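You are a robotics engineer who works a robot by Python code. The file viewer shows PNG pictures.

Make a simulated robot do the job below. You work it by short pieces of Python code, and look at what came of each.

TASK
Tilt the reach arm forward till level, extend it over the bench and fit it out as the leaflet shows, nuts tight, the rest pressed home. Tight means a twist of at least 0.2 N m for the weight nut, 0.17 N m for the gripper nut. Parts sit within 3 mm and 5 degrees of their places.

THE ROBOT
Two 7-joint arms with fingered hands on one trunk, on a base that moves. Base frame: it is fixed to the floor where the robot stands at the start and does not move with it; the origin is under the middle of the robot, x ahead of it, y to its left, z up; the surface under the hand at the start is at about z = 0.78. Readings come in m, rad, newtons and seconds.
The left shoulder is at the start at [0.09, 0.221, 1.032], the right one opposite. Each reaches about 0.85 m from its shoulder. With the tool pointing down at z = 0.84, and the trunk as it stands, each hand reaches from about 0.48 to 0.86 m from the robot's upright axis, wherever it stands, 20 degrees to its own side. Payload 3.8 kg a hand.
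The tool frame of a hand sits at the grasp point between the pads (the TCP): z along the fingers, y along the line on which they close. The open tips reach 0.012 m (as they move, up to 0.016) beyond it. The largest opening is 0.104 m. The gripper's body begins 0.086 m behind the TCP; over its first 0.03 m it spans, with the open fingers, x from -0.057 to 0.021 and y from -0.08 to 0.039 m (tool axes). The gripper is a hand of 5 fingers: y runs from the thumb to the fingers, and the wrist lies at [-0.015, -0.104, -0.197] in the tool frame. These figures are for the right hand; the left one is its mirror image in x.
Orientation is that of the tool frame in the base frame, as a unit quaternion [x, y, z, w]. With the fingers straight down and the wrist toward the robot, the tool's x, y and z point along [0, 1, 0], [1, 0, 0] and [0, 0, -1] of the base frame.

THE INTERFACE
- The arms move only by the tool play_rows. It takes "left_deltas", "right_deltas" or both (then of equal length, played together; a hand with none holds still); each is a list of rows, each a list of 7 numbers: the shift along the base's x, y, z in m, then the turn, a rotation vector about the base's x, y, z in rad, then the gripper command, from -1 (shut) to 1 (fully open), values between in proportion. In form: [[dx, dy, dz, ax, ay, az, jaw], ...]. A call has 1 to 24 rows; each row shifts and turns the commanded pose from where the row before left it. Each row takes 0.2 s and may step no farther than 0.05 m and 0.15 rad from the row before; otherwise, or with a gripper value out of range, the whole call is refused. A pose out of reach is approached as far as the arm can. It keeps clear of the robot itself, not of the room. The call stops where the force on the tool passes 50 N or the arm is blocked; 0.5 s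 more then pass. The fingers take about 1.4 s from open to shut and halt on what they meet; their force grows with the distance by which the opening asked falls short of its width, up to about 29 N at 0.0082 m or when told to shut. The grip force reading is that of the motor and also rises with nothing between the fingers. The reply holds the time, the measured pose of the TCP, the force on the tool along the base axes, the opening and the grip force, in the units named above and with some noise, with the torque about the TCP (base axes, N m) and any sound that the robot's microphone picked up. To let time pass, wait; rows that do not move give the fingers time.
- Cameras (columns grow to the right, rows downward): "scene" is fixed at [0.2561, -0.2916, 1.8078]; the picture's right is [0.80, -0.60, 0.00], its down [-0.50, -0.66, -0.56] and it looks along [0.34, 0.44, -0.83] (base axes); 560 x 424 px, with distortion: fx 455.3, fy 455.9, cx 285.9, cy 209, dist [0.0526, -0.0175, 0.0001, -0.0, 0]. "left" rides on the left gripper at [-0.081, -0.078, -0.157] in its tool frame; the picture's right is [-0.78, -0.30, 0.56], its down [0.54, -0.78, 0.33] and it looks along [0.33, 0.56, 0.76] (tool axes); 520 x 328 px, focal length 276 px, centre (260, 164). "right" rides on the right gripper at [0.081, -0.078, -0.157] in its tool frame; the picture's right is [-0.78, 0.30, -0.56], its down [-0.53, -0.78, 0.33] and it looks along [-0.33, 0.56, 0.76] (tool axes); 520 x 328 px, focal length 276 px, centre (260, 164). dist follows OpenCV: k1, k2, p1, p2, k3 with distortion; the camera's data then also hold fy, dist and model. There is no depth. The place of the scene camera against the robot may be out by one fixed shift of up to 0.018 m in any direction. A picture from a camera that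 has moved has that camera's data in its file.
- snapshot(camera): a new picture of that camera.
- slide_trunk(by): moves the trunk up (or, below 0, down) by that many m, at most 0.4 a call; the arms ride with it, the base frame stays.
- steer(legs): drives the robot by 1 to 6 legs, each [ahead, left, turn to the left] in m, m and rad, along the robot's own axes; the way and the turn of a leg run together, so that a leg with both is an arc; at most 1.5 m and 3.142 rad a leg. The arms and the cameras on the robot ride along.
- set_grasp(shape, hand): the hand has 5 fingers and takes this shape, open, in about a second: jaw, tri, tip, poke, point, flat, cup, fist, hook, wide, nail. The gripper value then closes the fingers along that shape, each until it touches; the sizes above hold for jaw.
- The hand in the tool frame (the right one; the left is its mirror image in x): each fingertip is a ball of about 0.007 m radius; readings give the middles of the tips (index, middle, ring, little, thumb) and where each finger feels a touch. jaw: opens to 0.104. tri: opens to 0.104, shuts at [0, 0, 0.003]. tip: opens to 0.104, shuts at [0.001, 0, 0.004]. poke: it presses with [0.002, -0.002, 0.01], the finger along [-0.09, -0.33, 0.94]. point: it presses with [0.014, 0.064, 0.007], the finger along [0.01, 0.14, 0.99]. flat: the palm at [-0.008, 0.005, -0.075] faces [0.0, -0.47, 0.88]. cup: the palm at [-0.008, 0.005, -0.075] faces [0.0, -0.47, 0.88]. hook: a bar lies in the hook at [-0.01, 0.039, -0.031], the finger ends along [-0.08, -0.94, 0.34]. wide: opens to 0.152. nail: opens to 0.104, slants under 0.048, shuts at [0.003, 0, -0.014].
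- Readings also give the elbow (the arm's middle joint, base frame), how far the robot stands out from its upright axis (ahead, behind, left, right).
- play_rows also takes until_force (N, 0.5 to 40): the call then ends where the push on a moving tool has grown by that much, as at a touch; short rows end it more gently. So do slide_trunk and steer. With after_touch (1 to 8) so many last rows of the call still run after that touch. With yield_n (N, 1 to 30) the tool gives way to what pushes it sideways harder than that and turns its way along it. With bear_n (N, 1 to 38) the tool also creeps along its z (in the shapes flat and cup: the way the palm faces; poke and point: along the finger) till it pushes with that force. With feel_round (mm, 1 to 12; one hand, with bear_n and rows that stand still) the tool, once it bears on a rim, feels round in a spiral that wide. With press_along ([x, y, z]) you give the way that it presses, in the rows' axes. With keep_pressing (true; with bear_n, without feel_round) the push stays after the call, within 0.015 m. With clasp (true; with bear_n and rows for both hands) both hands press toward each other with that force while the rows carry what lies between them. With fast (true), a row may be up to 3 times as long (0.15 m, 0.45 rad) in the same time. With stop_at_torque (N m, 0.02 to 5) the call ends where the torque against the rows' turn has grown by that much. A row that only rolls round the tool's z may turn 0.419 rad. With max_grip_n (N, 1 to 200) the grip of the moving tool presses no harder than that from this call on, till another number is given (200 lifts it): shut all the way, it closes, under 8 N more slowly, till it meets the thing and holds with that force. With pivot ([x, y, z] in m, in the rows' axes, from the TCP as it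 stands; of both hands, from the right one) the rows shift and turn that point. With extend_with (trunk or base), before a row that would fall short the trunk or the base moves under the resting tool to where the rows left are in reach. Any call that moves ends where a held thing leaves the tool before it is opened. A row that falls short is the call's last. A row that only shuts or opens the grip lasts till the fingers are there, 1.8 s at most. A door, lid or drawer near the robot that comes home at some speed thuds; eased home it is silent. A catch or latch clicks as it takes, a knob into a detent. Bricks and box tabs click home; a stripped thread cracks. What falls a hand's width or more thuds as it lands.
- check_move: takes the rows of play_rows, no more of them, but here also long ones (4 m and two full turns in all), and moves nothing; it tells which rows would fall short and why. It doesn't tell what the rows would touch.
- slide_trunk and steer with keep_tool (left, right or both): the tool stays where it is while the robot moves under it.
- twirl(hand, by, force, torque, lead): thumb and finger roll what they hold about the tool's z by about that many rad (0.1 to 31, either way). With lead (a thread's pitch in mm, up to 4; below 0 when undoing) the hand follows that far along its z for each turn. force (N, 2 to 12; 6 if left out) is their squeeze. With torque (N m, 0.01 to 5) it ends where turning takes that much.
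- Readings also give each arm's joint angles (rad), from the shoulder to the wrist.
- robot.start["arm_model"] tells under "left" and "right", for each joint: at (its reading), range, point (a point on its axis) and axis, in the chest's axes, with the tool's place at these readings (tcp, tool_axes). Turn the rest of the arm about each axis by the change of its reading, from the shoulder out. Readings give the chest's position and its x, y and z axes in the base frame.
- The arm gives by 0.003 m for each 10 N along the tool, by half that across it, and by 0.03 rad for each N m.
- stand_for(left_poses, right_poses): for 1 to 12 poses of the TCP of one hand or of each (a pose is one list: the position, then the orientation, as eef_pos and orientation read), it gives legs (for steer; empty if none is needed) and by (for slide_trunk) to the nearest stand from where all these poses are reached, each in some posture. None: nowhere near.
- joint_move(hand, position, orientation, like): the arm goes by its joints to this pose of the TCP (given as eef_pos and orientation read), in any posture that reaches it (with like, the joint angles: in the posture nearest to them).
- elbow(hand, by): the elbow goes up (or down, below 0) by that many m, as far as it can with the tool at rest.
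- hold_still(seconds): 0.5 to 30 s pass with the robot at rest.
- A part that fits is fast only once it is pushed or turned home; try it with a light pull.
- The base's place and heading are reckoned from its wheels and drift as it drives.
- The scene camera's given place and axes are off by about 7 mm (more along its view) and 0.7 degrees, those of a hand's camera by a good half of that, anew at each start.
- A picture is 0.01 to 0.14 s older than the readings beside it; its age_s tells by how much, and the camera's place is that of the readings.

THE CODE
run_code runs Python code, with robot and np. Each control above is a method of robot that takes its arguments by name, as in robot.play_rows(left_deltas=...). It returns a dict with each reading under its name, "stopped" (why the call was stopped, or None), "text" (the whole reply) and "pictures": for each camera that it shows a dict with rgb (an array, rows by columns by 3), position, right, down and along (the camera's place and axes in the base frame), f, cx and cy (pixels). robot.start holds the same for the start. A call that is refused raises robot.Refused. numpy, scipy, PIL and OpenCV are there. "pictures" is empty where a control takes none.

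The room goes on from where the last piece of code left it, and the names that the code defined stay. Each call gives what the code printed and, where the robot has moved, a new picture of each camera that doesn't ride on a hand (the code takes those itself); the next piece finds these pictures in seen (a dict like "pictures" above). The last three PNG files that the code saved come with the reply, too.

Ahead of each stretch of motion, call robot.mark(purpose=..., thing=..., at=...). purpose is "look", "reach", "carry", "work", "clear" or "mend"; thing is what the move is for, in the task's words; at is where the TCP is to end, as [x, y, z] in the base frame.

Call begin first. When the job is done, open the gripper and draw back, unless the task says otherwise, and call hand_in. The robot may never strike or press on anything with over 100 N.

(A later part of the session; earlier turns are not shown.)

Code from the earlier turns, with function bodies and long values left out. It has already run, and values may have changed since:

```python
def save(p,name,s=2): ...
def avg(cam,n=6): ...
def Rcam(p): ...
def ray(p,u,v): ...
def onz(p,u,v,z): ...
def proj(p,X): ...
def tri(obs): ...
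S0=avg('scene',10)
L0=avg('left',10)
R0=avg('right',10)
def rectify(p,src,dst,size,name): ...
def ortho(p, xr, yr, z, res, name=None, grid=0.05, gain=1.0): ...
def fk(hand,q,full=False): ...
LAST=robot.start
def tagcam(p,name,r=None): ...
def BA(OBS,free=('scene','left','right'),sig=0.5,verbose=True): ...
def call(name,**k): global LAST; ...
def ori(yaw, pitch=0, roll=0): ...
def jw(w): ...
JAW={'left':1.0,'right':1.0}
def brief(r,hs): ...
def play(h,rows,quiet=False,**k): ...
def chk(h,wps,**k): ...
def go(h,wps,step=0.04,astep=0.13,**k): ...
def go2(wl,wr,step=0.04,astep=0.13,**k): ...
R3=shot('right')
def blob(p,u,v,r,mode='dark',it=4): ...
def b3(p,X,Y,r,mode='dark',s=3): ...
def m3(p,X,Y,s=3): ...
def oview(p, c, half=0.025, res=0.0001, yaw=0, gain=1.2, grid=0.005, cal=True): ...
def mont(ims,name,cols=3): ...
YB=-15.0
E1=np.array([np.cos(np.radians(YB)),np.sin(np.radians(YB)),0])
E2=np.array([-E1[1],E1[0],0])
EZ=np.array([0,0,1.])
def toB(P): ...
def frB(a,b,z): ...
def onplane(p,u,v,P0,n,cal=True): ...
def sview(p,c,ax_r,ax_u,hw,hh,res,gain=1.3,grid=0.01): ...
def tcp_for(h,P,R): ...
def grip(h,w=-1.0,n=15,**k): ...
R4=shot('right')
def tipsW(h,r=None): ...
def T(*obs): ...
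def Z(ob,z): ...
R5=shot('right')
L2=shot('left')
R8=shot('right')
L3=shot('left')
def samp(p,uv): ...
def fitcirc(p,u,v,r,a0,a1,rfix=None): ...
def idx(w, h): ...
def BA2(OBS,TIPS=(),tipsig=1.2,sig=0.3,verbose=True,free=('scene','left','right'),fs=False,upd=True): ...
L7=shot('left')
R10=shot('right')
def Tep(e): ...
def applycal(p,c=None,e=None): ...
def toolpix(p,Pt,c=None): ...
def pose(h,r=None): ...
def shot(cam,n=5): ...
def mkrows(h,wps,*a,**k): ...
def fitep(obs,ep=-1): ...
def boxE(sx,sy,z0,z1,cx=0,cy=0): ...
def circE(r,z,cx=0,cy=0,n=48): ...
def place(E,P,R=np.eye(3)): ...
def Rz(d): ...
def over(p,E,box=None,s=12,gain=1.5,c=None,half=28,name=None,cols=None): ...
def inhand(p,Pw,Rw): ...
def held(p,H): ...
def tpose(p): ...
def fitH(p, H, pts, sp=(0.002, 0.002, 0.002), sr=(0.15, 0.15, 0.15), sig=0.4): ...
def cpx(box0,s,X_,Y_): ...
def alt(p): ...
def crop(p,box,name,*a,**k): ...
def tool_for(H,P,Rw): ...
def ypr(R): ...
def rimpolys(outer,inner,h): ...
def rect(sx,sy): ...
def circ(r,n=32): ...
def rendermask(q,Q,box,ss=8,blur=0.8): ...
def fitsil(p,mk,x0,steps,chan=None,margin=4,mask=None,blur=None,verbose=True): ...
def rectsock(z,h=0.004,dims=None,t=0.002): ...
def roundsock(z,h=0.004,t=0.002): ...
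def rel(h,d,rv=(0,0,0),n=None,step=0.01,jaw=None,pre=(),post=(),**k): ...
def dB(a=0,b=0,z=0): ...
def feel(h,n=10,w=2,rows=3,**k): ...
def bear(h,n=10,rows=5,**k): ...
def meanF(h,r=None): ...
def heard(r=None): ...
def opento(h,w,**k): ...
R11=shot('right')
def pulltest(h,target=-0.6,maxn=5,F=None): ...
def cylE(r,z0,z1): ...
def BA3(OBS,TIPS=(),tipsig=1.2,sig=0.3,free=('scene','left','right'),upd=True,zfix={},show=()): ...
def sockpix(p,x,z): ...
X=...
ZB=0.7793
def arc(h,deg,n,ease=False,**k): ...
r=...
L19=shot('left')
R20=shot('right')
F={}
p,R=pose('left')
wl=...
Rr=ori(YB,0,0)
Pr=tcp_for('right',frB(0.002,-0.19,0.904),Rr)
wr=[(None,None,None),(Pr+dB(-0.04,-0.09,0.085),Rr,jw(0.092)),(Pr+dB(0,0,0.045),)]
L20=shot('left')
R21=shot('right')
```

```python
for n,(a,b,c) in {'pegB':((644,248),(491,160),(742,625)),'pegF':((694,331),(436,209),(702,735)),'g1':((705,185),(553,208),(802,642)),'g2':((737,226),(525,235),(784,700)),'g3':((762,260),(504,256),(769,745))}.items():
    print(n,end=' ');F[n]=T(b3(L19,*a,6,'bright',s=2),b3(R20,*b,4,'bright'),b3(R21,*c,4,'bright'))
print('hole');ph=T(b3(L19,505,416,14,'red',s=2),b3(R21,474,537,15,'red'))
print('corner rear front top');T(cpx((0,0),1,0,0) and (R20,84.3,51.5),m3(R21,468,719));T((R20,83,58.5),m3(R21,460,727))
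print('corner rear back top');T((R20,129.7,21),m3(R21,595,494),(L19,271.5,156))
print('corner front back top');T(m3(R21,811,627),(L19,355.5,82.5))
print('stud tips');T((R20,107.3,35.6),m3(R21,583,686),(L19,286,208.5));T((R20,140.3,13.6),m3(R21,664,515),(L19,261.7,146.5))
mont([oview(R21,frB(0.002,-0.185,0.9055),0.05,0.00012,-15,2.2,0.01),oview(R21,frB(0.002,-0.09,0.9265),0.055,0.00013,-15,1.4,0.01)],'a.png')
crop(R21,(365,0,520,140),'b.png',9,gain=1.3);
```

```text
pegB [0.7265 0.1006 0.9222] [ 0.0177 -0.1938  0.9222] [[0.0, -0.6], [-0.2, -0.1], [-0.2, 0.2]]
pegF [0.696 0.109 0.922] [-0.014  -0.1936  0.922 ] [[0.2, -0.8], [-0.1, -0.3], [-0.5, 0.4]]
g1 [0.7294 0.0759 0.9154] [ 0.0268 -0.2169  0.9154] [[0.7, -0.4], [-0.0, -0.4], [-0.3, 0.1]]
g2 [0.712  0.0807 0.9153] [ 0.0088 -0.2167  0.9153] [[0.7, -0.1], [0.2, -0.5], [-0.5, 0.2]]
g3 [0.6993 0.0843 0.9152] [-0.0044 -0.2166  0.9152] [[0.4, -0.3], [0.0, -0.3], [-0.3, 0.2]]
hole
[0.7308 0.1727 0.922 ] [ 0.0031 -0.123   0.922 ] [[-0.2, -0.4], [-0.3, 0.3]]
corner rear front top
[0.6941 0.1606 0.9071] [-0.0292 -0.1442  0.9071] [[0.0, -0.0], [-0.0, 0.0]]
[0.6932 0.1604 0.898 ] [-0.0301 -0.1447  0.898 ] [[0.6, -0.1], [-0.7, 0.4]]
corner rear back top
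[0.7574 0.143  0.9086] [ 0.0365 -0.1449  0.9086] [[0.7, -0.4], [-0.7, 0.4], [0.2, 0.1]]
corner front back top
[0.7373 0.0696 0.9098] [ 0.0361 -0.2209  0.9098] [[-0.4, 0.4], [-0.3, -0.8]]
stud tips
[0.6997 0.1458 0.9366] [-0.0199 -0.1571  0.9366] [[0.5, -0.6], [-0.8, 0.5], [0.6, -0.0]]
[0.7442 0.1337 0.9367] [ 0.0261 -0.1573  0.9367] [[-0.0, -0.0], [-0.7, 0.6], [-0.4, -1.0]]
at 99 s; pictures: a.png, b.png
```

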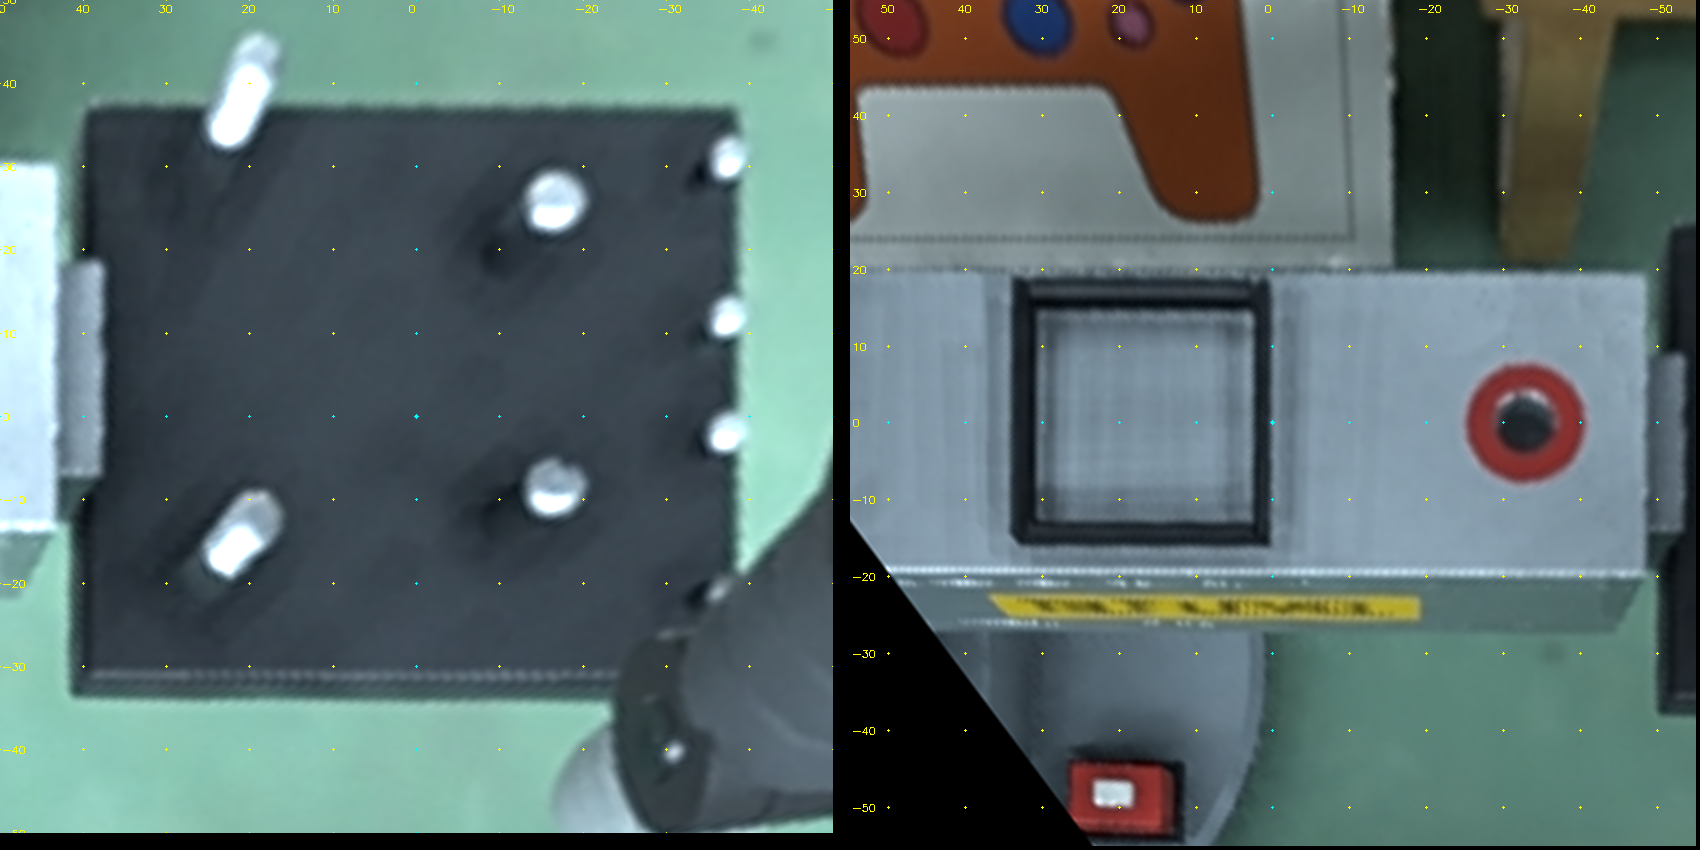

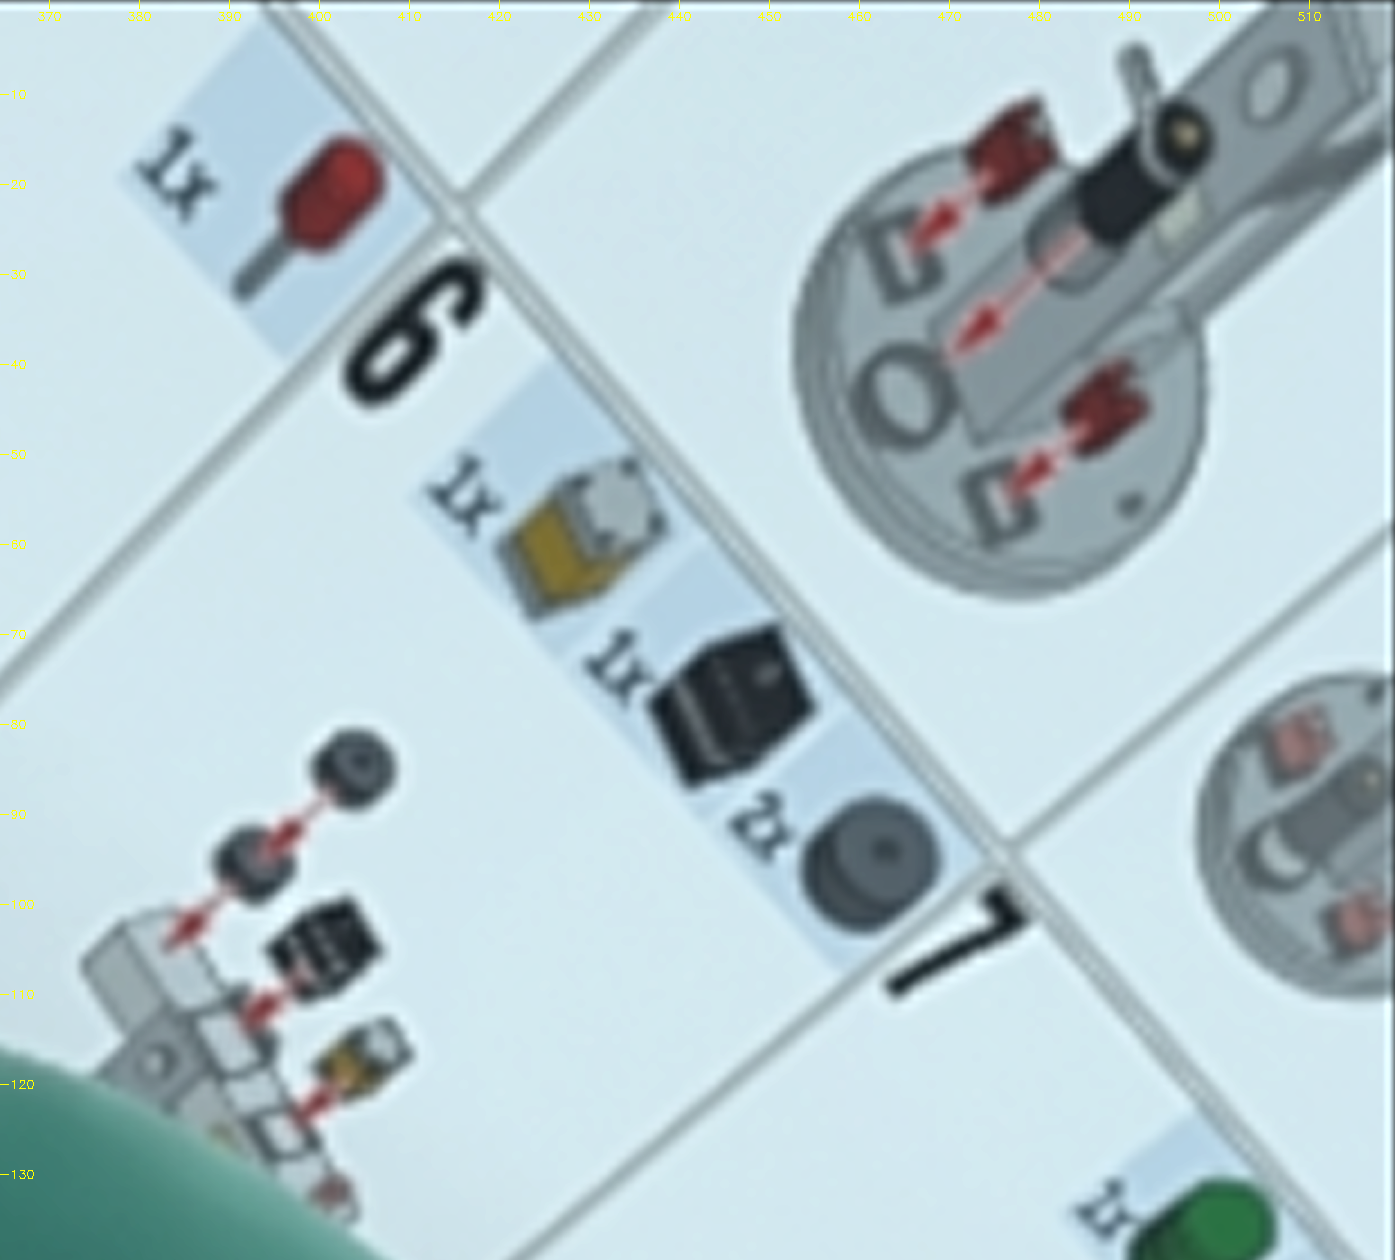

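```python
Pr=tcp_for('right',frB(0.003,-0.187,0.9042),Rr)
go('right',[(Pr,Rr,jw(0.086))],step=0.018)
grip('right',n=18)
R22=shot('right');save(R22,'a.png',2);print(toB(tipsW('right')[[0,4]]))
```

```text
right p [0.7137 0.1104 0.9082] F [-0.9, -0.2, -0.6] T [0.01, 0.02, 0.01] w 0.0856 gf 0.0 q [1.808, 0.258, -1.29, 1.346, 0.904, -1.485, 1.021]
stopped: None | time_s: 100.3 | right joints allow a turn about the tool's z of: [1.222, -1.571]
right p [0.7142 0.1108 0.9084] F [1.4, -0.2, 0.5] T [-0.01, -0.07, 0.01] w 0.0622 gf 18.2 q [1.812, 0.251, -1.293, 1.337, 0.904, -1.489, 1.018]
stopped: None | time_s: 102.2 | left_mean force: [0.07, 0.04, -0.13] | right_mean force: [0.38, 0.2, 0.15] | right_touch: [[-0.0003, 0.0319, 0.0045], -, -, -, [-0.0004, -0.0361, 0.0029]] | right joints allow a turn about the tool's z of: [1.222, -1.571]
[[ 0.03912857 -0.18725263  0.90431341]
 [-0.03807179 -0.18758478  0.90568613]]
at 102 s; pictures: scene, a.png
```

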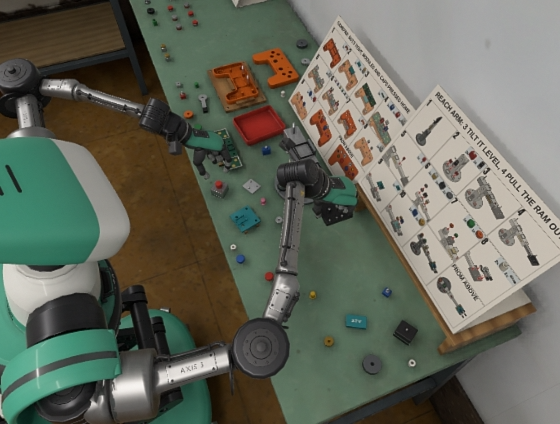

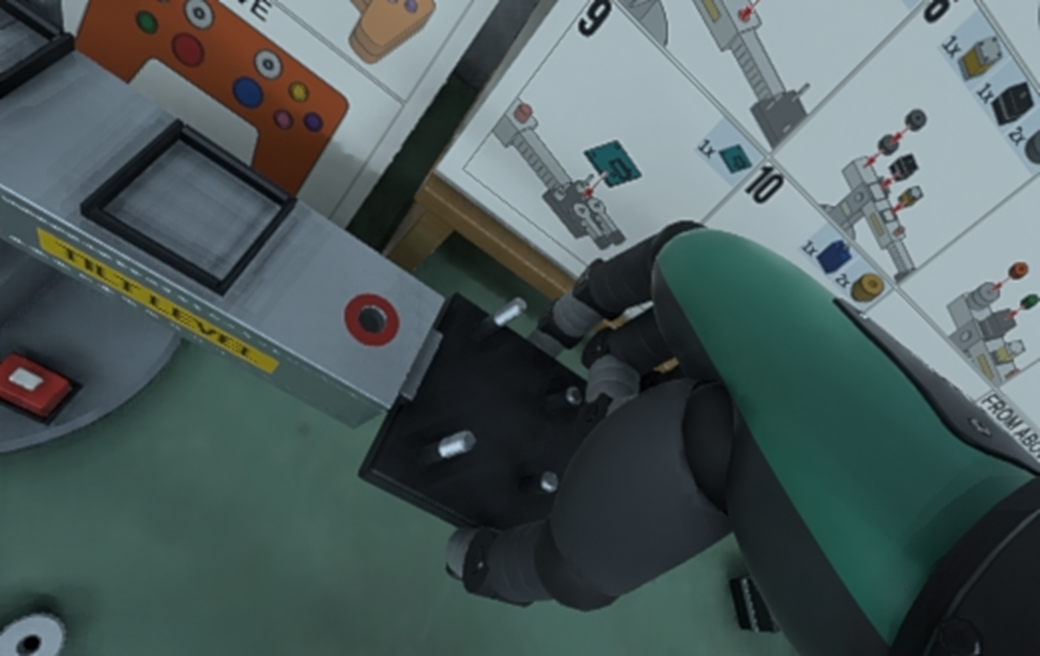

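```python
p0=pose('right')[0]
robot.mark(purpose='work',thing='pull the ram out',at=(p0+dB(0,-0.1,0)).tolist())
r=rel('right',dB(0,-0.135,0),n=24,until_force=14)
print(toB(pose('right')[0])-toB(p0),np.round([np.array(r['right_wrist_force'])@v for v in (E1,E2,EZ)],1))
R23=shot('right');S8=shot('scene');save(R23,'a.png',3)
```

```text
right p [ 0.6794 -0.0163  0.9083] F [0.0, -0.2, -0.8] T [0.01, 0.02, -0.01] w 0.0184 gf 0.1 q [1.765, 0.613, -1.243, 1.555, 0.984, -1.44, 0.881]
stopped: stopped in row 24 (right hand): the held thing left the tool; the commanded pose is now the measured one | time_s: 108.2 | right joints allow a turn about the tool's z of: [1.745, -1.745] | stopped in row 24 (right hand): the held thing left the tool; the commanded pose is now the measured one
[-7.20773503e-04 -1.31767524e-01 -1.00000000e-04] [ 0.1 -0.2 -0.8]
at 109 s; pictures: scene, a.png
```

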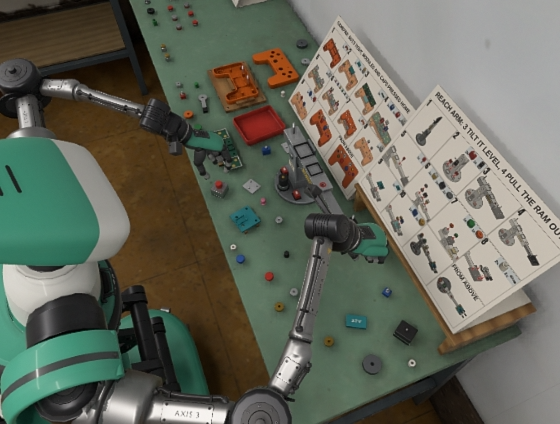

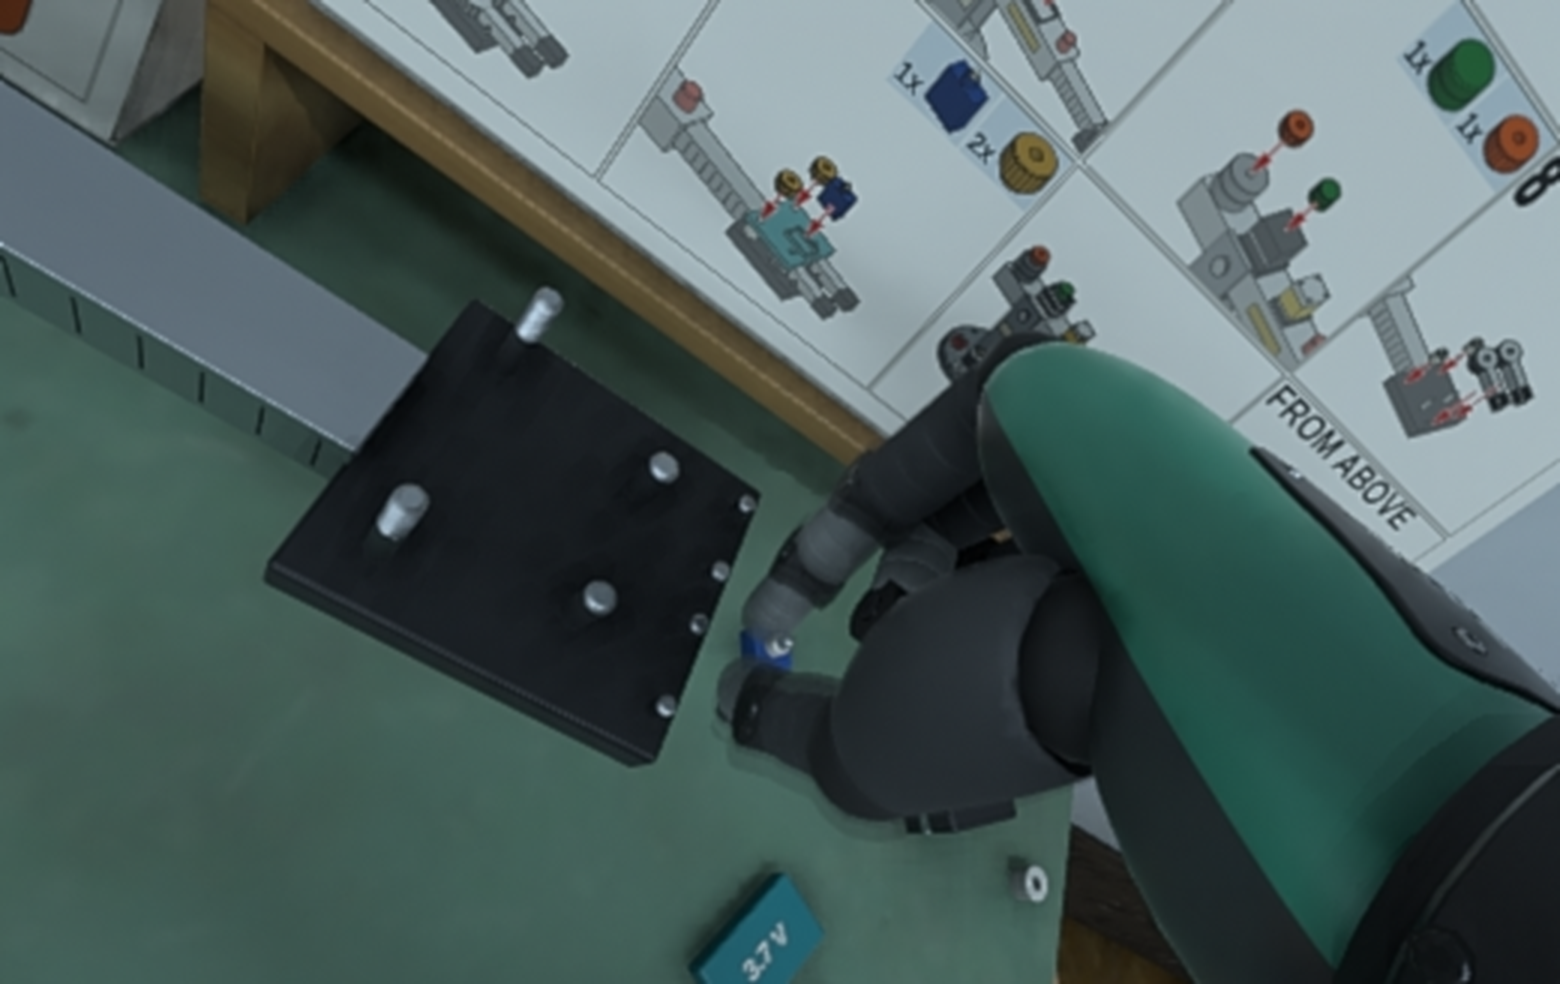

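```python
R24=shot('right');L21=shot('left')
for n,c,z in [('pegB',(664,466),0.922),('pegF',(599,597),0.922),('g1',(747,503),0.9153),('g2',(721,571),0.9153),('g3',(699,624),0.9153),('g4',(666,706),0.9153)]:
    print(n,np.round(toB(Z(b3(R24,*c,7,'bright'),z)),4),np.round(toB(F[n]),4))
crop(S8,(275,115,365,235),'a.png',10);crop(R24,(200,10,370,130),'b.png',9,gain=1.3);crop(R24,(385,0,520,150),'c.png',9,gain=1.3);
print(LAST['right_gripper_width'])
```

```text
pegB [ 0.0186 -0.2743  0.922 ] [ 0.0177 -0.1938  0.9222]
pegF [-0.0143 -0.2739  0.922 ] [-0.014  -0.1936  0.922 ]
g1 [ 0.027  -0.2983  0.9153] [ 0.0268 -0.2169  0.9154]
g2 [ 0.0082 -0.2971  0.9153] [ 0.0088 -0.2167  0.9153]
g3 [-0.0052 -0.2968  0.9153] [-0.0044 -0.2166  0.9152]
g4 [-0.0234 -0.2974  0.9153] [-0.0219 -0.2164  0.914 ]
0.0184
at 109 s; pictures: a.png, b.png, c.png
```

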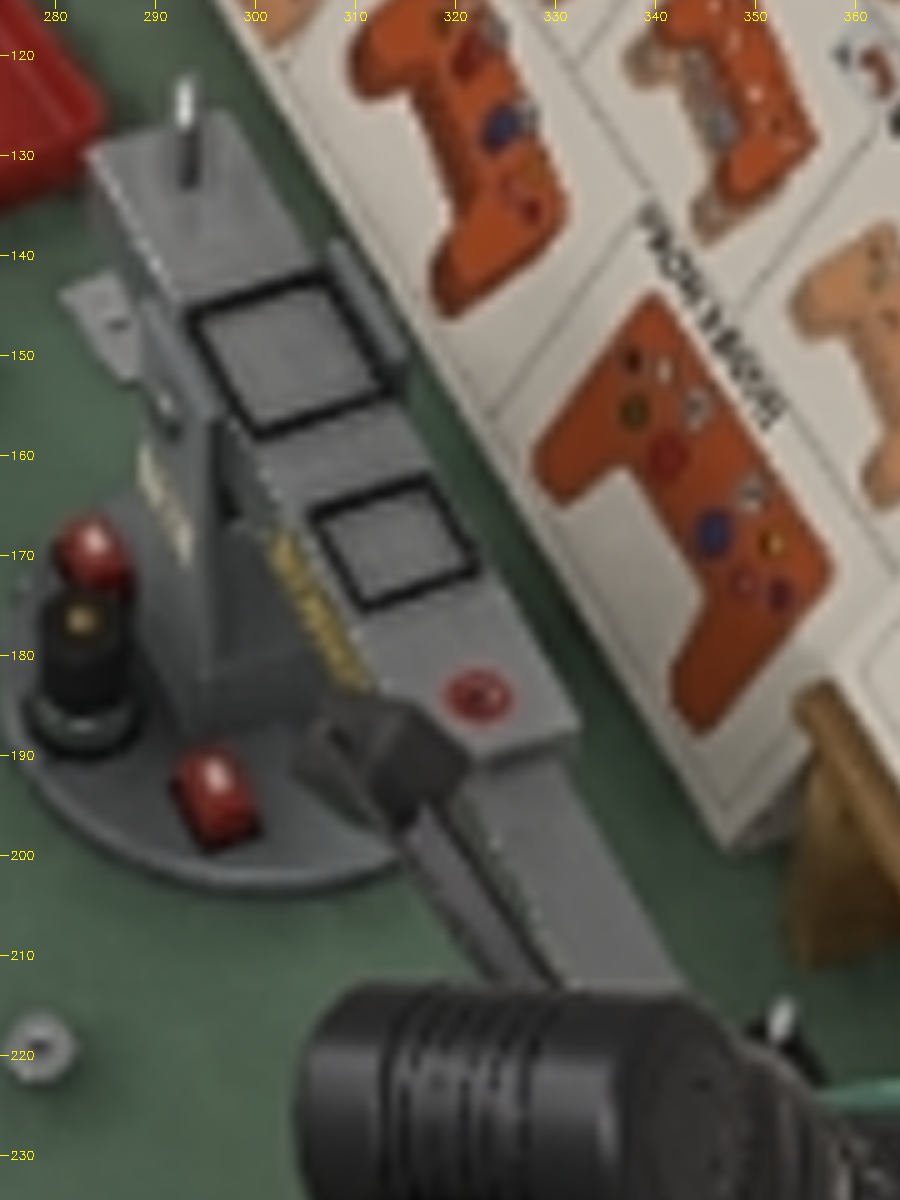

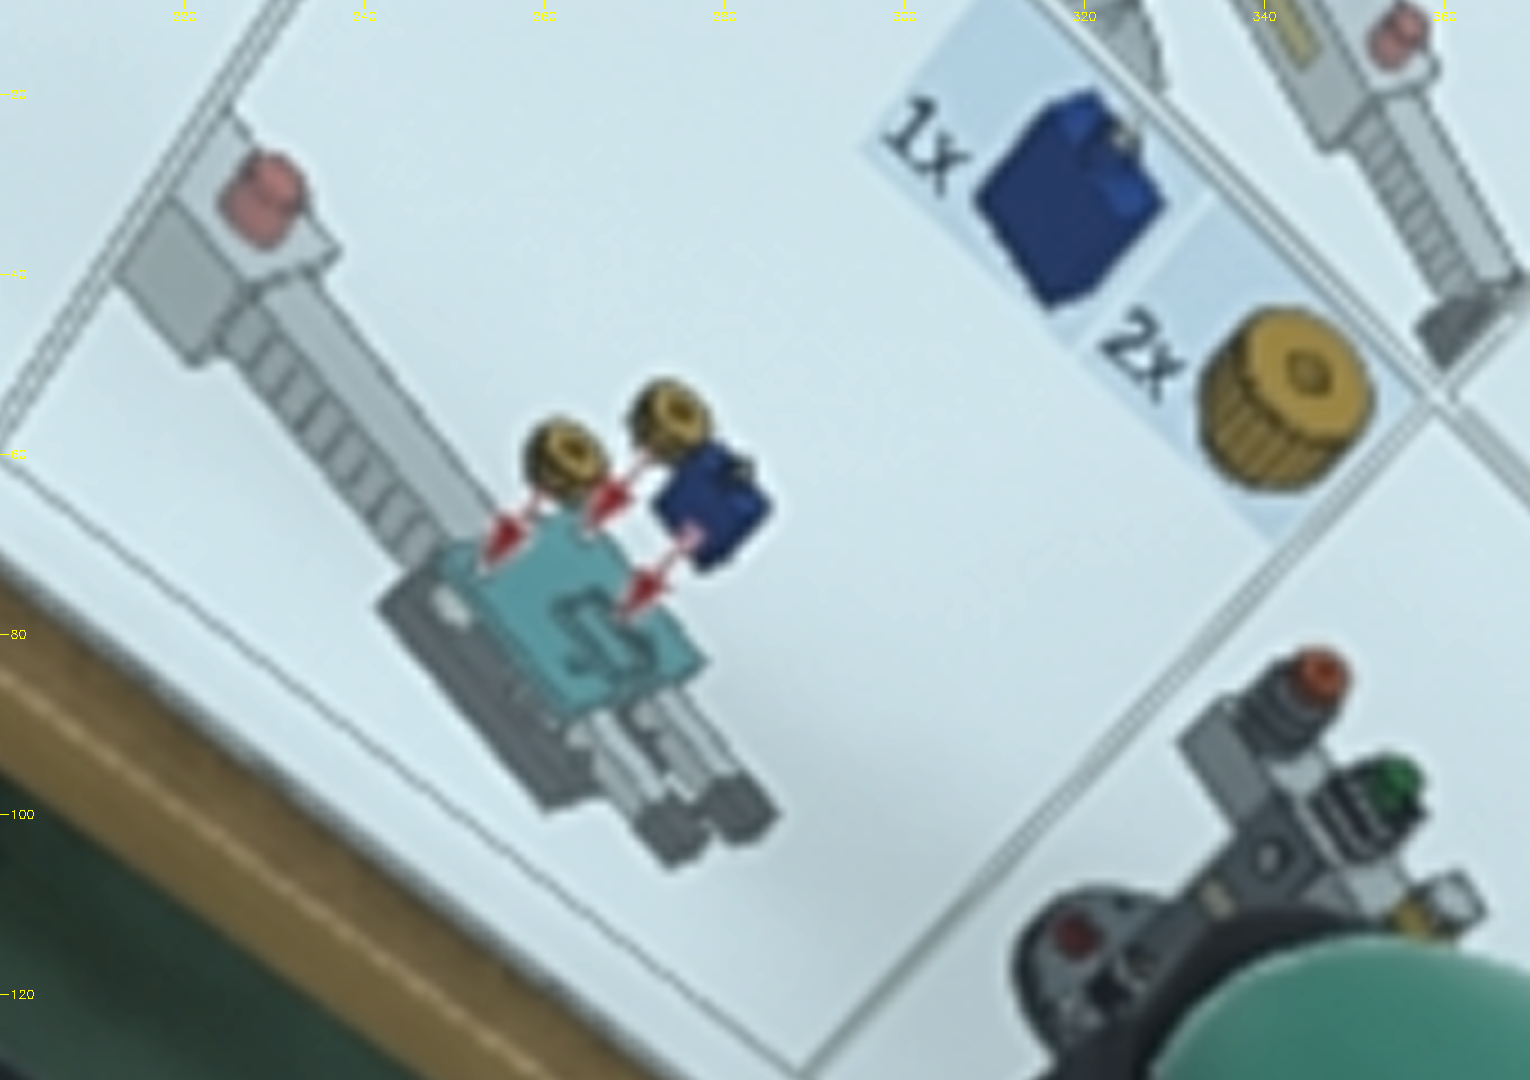

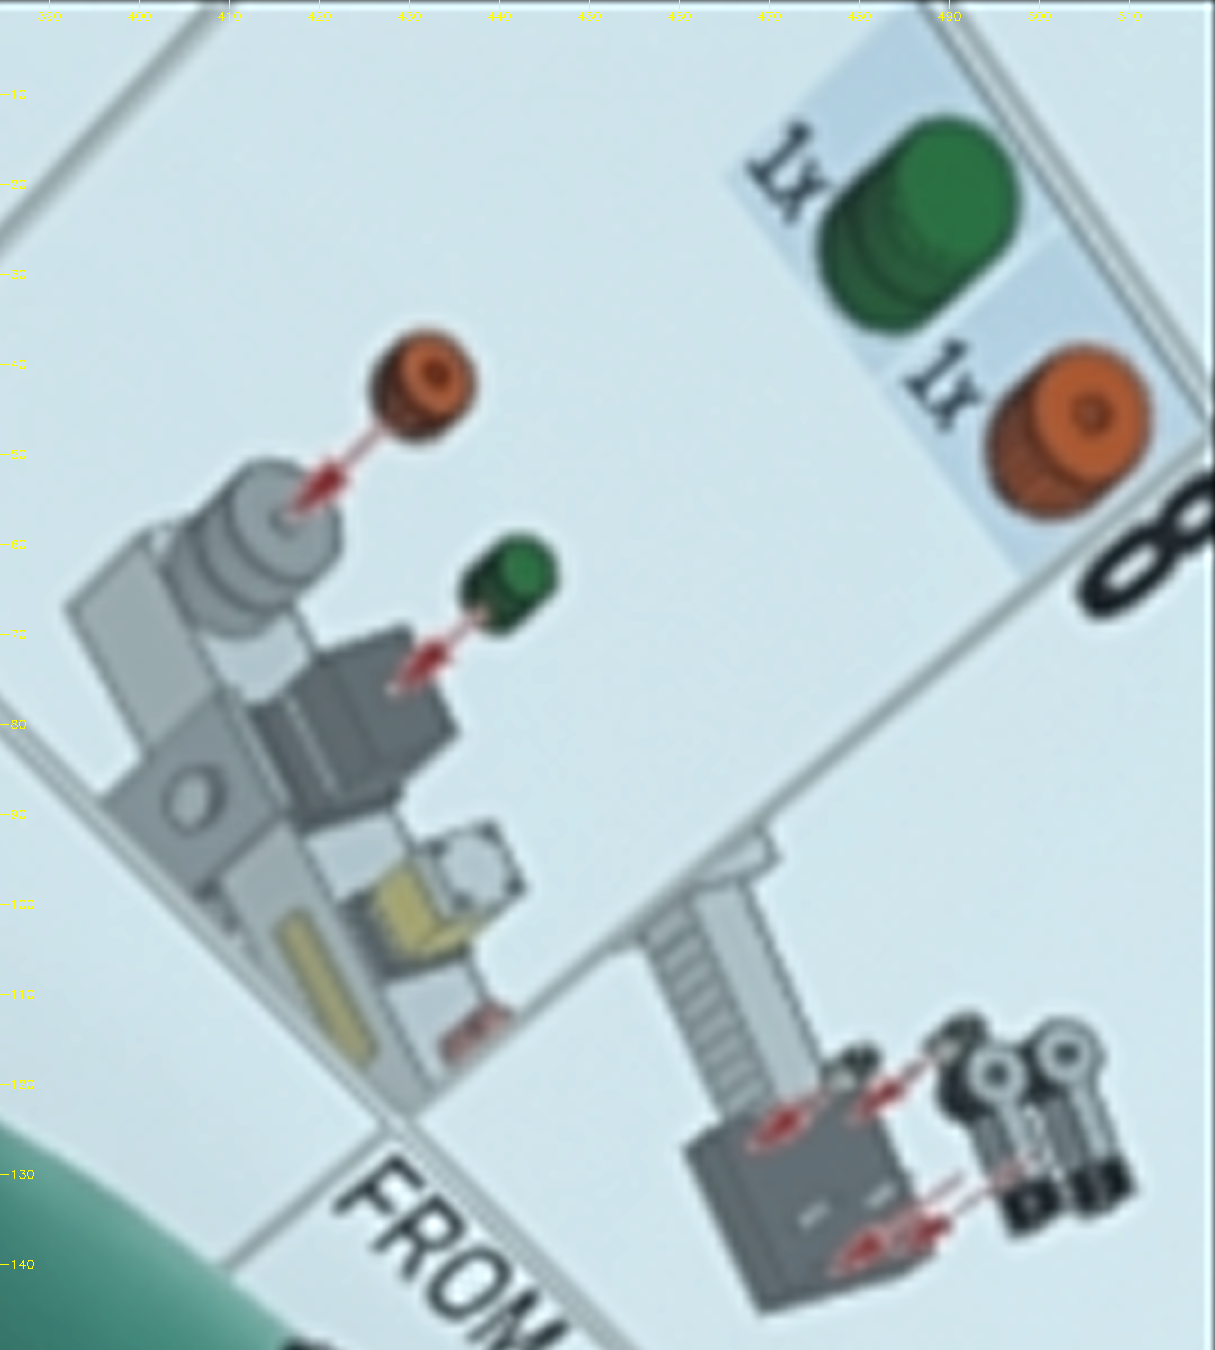

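```python
st=X['step'].copy();print(toB(st))
mont([oview(p,np.r_[st[:2],0.809],0.035,0.00014,-15,2.2,0.01) for p in (R8,L3,R10,L2,R21,S8)],'a.png')
pin=T(b3(L21,571,455,14,'red',s=2),b3(L7,826,907,13,'red'),(S0,218.3,183.7),(L0,323.7,179.0))
PINM=cylE(0.007,0,0.014)
mont([crop(L21,(255,195,335,275),'/tmp/t',7,gain=1.4),crop(L7,(240,265,320,328),'/tmp/t',7,gain=1.4),crop(S8,(200,168,240,208),'/tmp/t',14,gain=1.4),crop(L0,(305,160,355,210),'/tmp/t',11,gain=1.4)],'b.png',2)
```

```text
[ 0.04689198 -0.48182655  0.81409464]
[0.5672 0.4051 0.8136] [-0.215   0.0591  0.8136] [[-0.7, -0.2], [0.0, -0.2], [-0.0, -0.0], [0.3, 0.2]]
at 109 s; pictures: a.png, b.png
```

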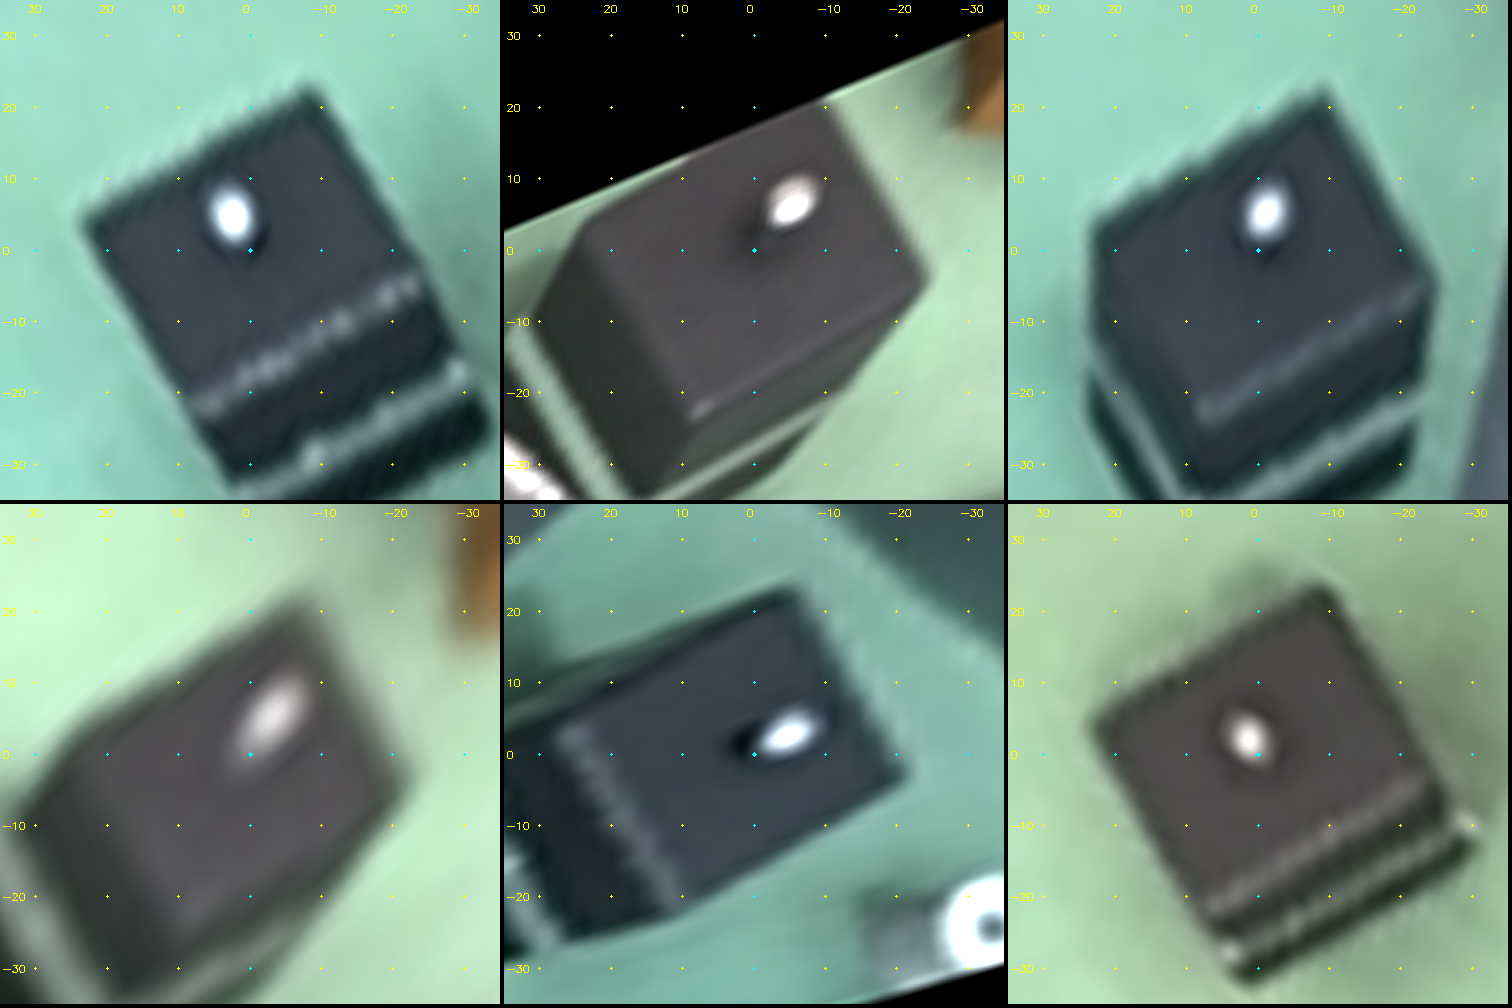

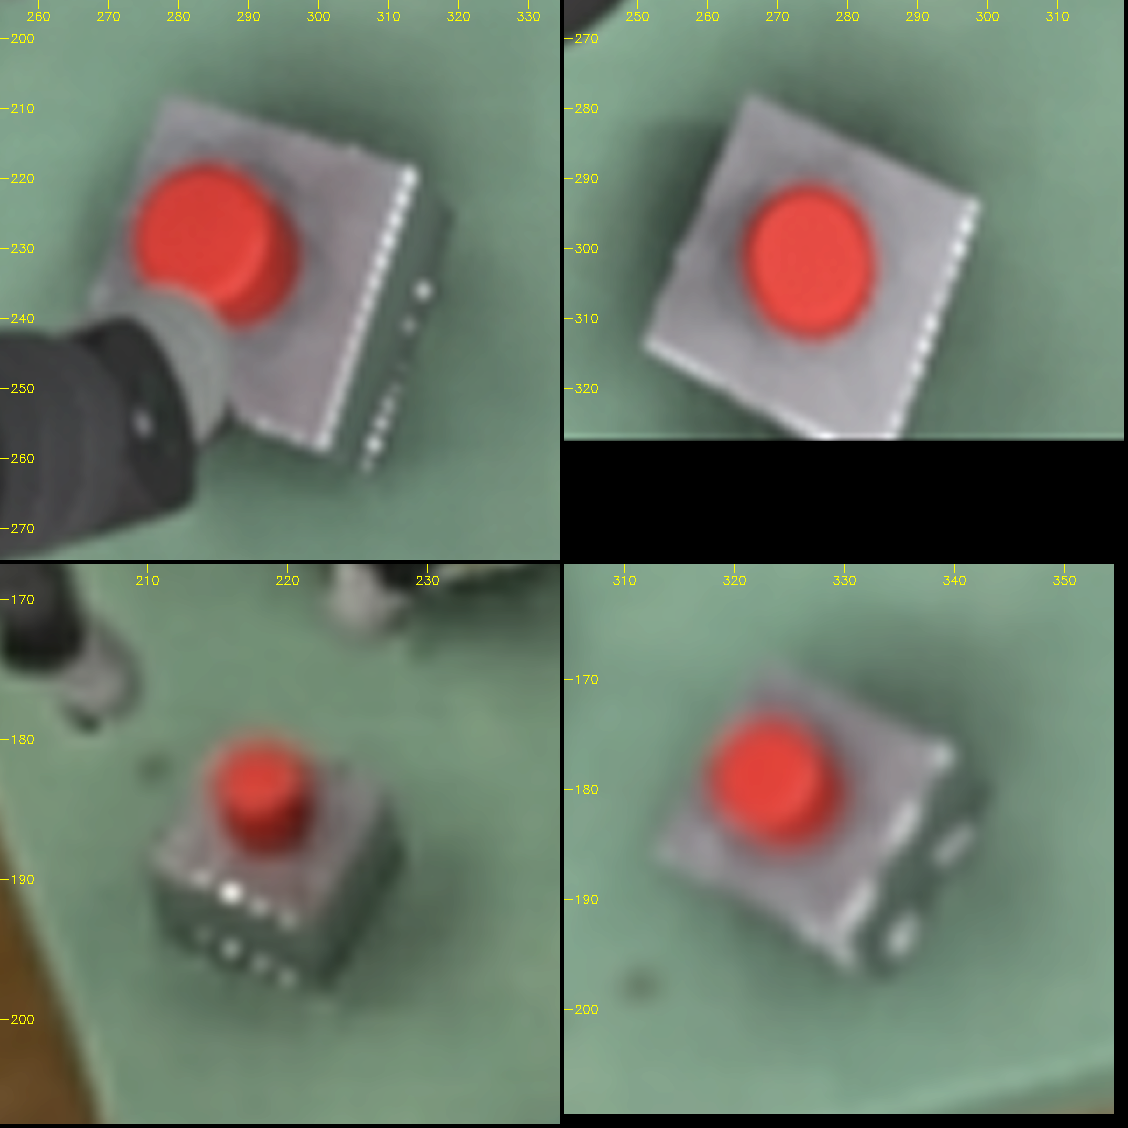

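```python
pin=T((L21,283.7,228),(L7,274.5,302),(S8,217.7,182.7),(L0,323,178.6))
T((L21,313.3,219.2),(L7,298.7,293.3),(L0,339.2,176.6),(S8,227.3,184));T((L21,300.8,258.3),(L0,329.9,195.7),(S8,221.5,193.8))
PINM=cylE(0.008,-0.016,0)
mont([over(p,place(PINM,pin),s=12,half=22) for p in (L21,L7,S8,L0)],'a.png',4)
print('ledge');T(m3(R8,933,282),m3(R10,1100,324),m3(R0,780,703));T(m3(R8,845,368),m3(R0,705,710),m3(S0,1322,1063),m3(L2,808,100))
T(m3(R11,1087,216),m3(R21,560,357),m3(L7,955,95));T(m3(R11,1108,176),m3(R21,580,330),m3(L7,952,66))
print('base');T(m3(R3,272,255),m3(R5,275,287,2),m3(L2,1458,609));
print('knee');T(m3(R4,215,300),m3(R5,205,270,2),m3(R3,160,165))
```

```text
[0.5665 0.4052 0.8185] [-0.2158  0.059   0.8185] [[-0.8, 0.3], [0.5, -0.1], [0.1, 0.0], [0.2, 0.1]]
[0.5642 0.3814 0.8174] [-0.2119  0.0354  0.8174] [[-6.9, -6.8], [-1.7, -4.2], [-3.1, -3.9], [-5.4, 5.0]]
[0.5693 0.4226 0.7365] [-0.2176  0.0765  0.7365] [[-6.1, -4.6], [0.5, -1.4], [-2.6, 2.1]]
ledge
[ 0.7077 -0.2748  0.8694] [ 0.0966 -0.5613  0.8694] [[0.7, 0.0], [-1.3, -0.5], [0.4, 0.7]]
[ 0.7164 -0.2644  0.7746] [ 0.1023 -0.549   0.7746] [[0.2, 0.6], [-0.9, -1.4], [0.1, -0.2], [1.0, -1.0]]
[0.821  0.1519 0.8704] [ 0.0956 -0.1198  0.8704] [[-0.4, -0.1], [0.0, 0.1], [0.1, -0.1]]
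[0.8277 0.1498 0.8802] [ 0.1026 -0.1201  0.8802] [[0.7, -0.6], [0.1, -0.1], [-0.1, 0.6]]
base
[ 0.2943 -0.0248  0.6924] [-0.3674 -0.4268  0.6924] [[-14.0, -21.7], [-0.9, 10.3], [-17.6, -1.7]]
knee
[0.1564 0.1301 0.421 ] [-0.5407 -0.3129  0.421 ] [[-0.9, -0.7], [0.5, -1.0], [-0.0, 1.8]]
at 109 s; pictures: none, as the robot has not moved
```

```python
mont([over(p,place(PINM,pin),s=12,half=22) for p in (L21,L7,S8,L0)],'a.png',2)
T((L21,313.3,219.2),(L7,298.7,293.3),(L0,339.2,176.6));T((L21,278.3,208),(L7,266,277.7))
T((L21,300.8,258.3),(L0,329.9,195.7),(S8,210.5,188.5));T((L21,313.3,219.2),(L7,298.7,293.3),(L0,339.2,176.6),(S8,221.5,193.8))
```

```text
[0.5611 0.3811 0.8045] [-0.2147  0.0344  0.8045] [[-0.6, -0.3], [-0.1, 0.8], [0.3, -0.2]]
[0.5924 0.3995 0.8007] [-0.1893  0.0602  0.8007] [[0.1, -0.2], [-0.1, 0.2]]
[0.5429 0.4113 0.8021] [-0.2402  0.0588  0.8021] [[-1.1, 0.5], [-0.3, -1.3], [-0.6, 0.7]]
[0.5615 0.381  0.801 ] [-0.2143  0.0344  0.801 ] [[0.2, 0.3], [-0.4, 0.9], [1.0, 0.1], [0.4, -0.6]]
at 109 s; pictures: a.png
```

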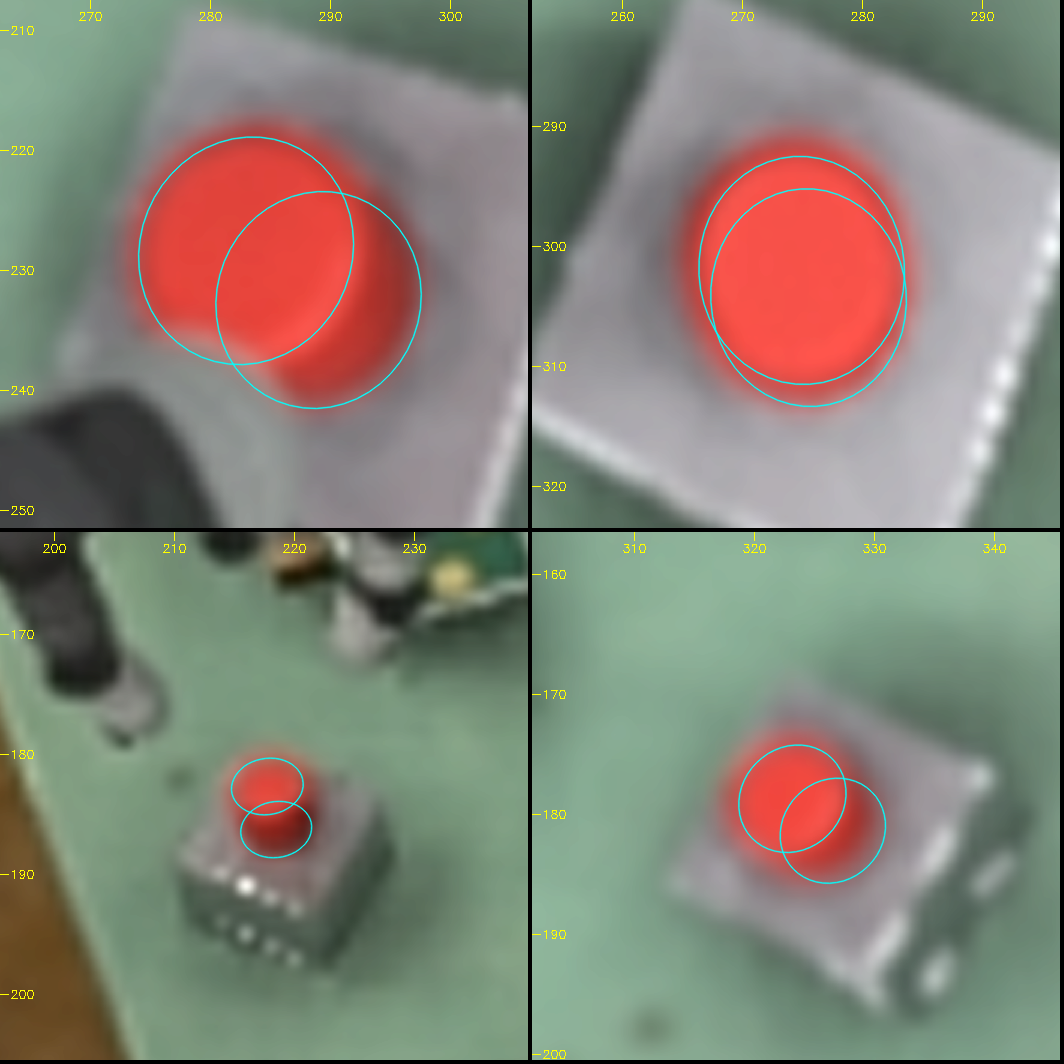

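```python
w2=X['w2'].copy();print(toB(w2))
Rl=ori(YB,0,0);Pl=tcp_for('left',[pin[0],pin[1]+0.0003,0.8122],Rl)
Rw=ori(YB+15,0,0);Pw=tcp_for('right',[w2[0],w2[1],ZB+0.008],Rw)
p=pose('right')[0]
robot.mark(purpose='reach',thing='red pin',at=Pl.tolist())
JAW['right']=-1
go2([(Pl+dB(0,0,0.03),Rl,jw(0.034)),(Pl,)],[(p+dB(-0.012,-0.05,0.005),None,jw(0.005)),(Pw+dB(0,0.02,0.075),Rw,jw(0.062)),(Pw+dB(0,0,0.04),)],step=0.025)
L22=shot('left',3)
o=blob(L22,*proj(applycal(L22),pin),16,'red');e=np.array(o[1:])-proj(applycal(L22),pin-[0,0,0.006]);print(e)
if np.abs(e).max()<4: grip('left',n=10)
L23=shot('left');R25=shot('right');PINM=cylE(0.0085,-0.016,0)
mont([over(p,place(PINM,pin),s=10,half=35) for p in (L22,L23)],'a.png');save(R25,'b.png',2);print(LAST['left_fingertips'])
```

```text
[-0.05204051 -0.51431632  0.7913518 ]
left p [0.5669 0.4067 0.8162] F [0.6, 0.6, 0.0] T [-0.03, 0.01, -0.02] w 0.0342 gf 0.1 q [1.105, 1.604, -0.899, 2.487, 0.976, -1.122, 1.04]
right p [ 0.5753 -0.1936  0.8304] F [-0.4, -0.6, -0.5] T [-0.03, -0.02, 0.02] w 0.062 gf 0.1 q [1.489, 1.227, -1.145, 1.754, 1.3, -1.038, 0.271]
stopped: None | time_s: 111.3 | left joints allow a turn about the tool's z of: [3.84, -0.873] | right joints allow a turn about the tool's z of: [3.142, -1.92]
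[-0.89180506 -2.49867033]
left p [0.567  0.4068 0.8165] F [0.9, -0.9, 0.0] T [0.02, 0.0, 0.03] w 0.0229 gf 9.8 q [1.105, 1.604, -0.899, 2.487, 0.976, -1.122, 1.04]
stopped: stopped in row 2 (left hand): the held thing left the tool; the commanded pose is now the measured one | time_s: 112.6 | left_mean force: [0.25, -0.21, 0.35] | left_touch: [[-0.0025, 0.008, 0.0034], -, -, -, [-0.0016, -0.01, 0.0016]] | right_mean force: [0.02, 0.16, -0.01] | left joints allow a turn about the tool's z of: [3.84, -0.873] | stopped in row 2 (left hand): the held thing left the tool; the commanded pose is now the measured one
[[-0.001, 0.0131, 0.0034], [0.0075, -0.0038, -0.0532], [0.0243, -0.0062, -0.0612], [0.0366, -0.0081, -0.0676], [-0.0011, -0.0164, 0.0017]]
at 113 s; pictures: scene, a.png, b.png
```

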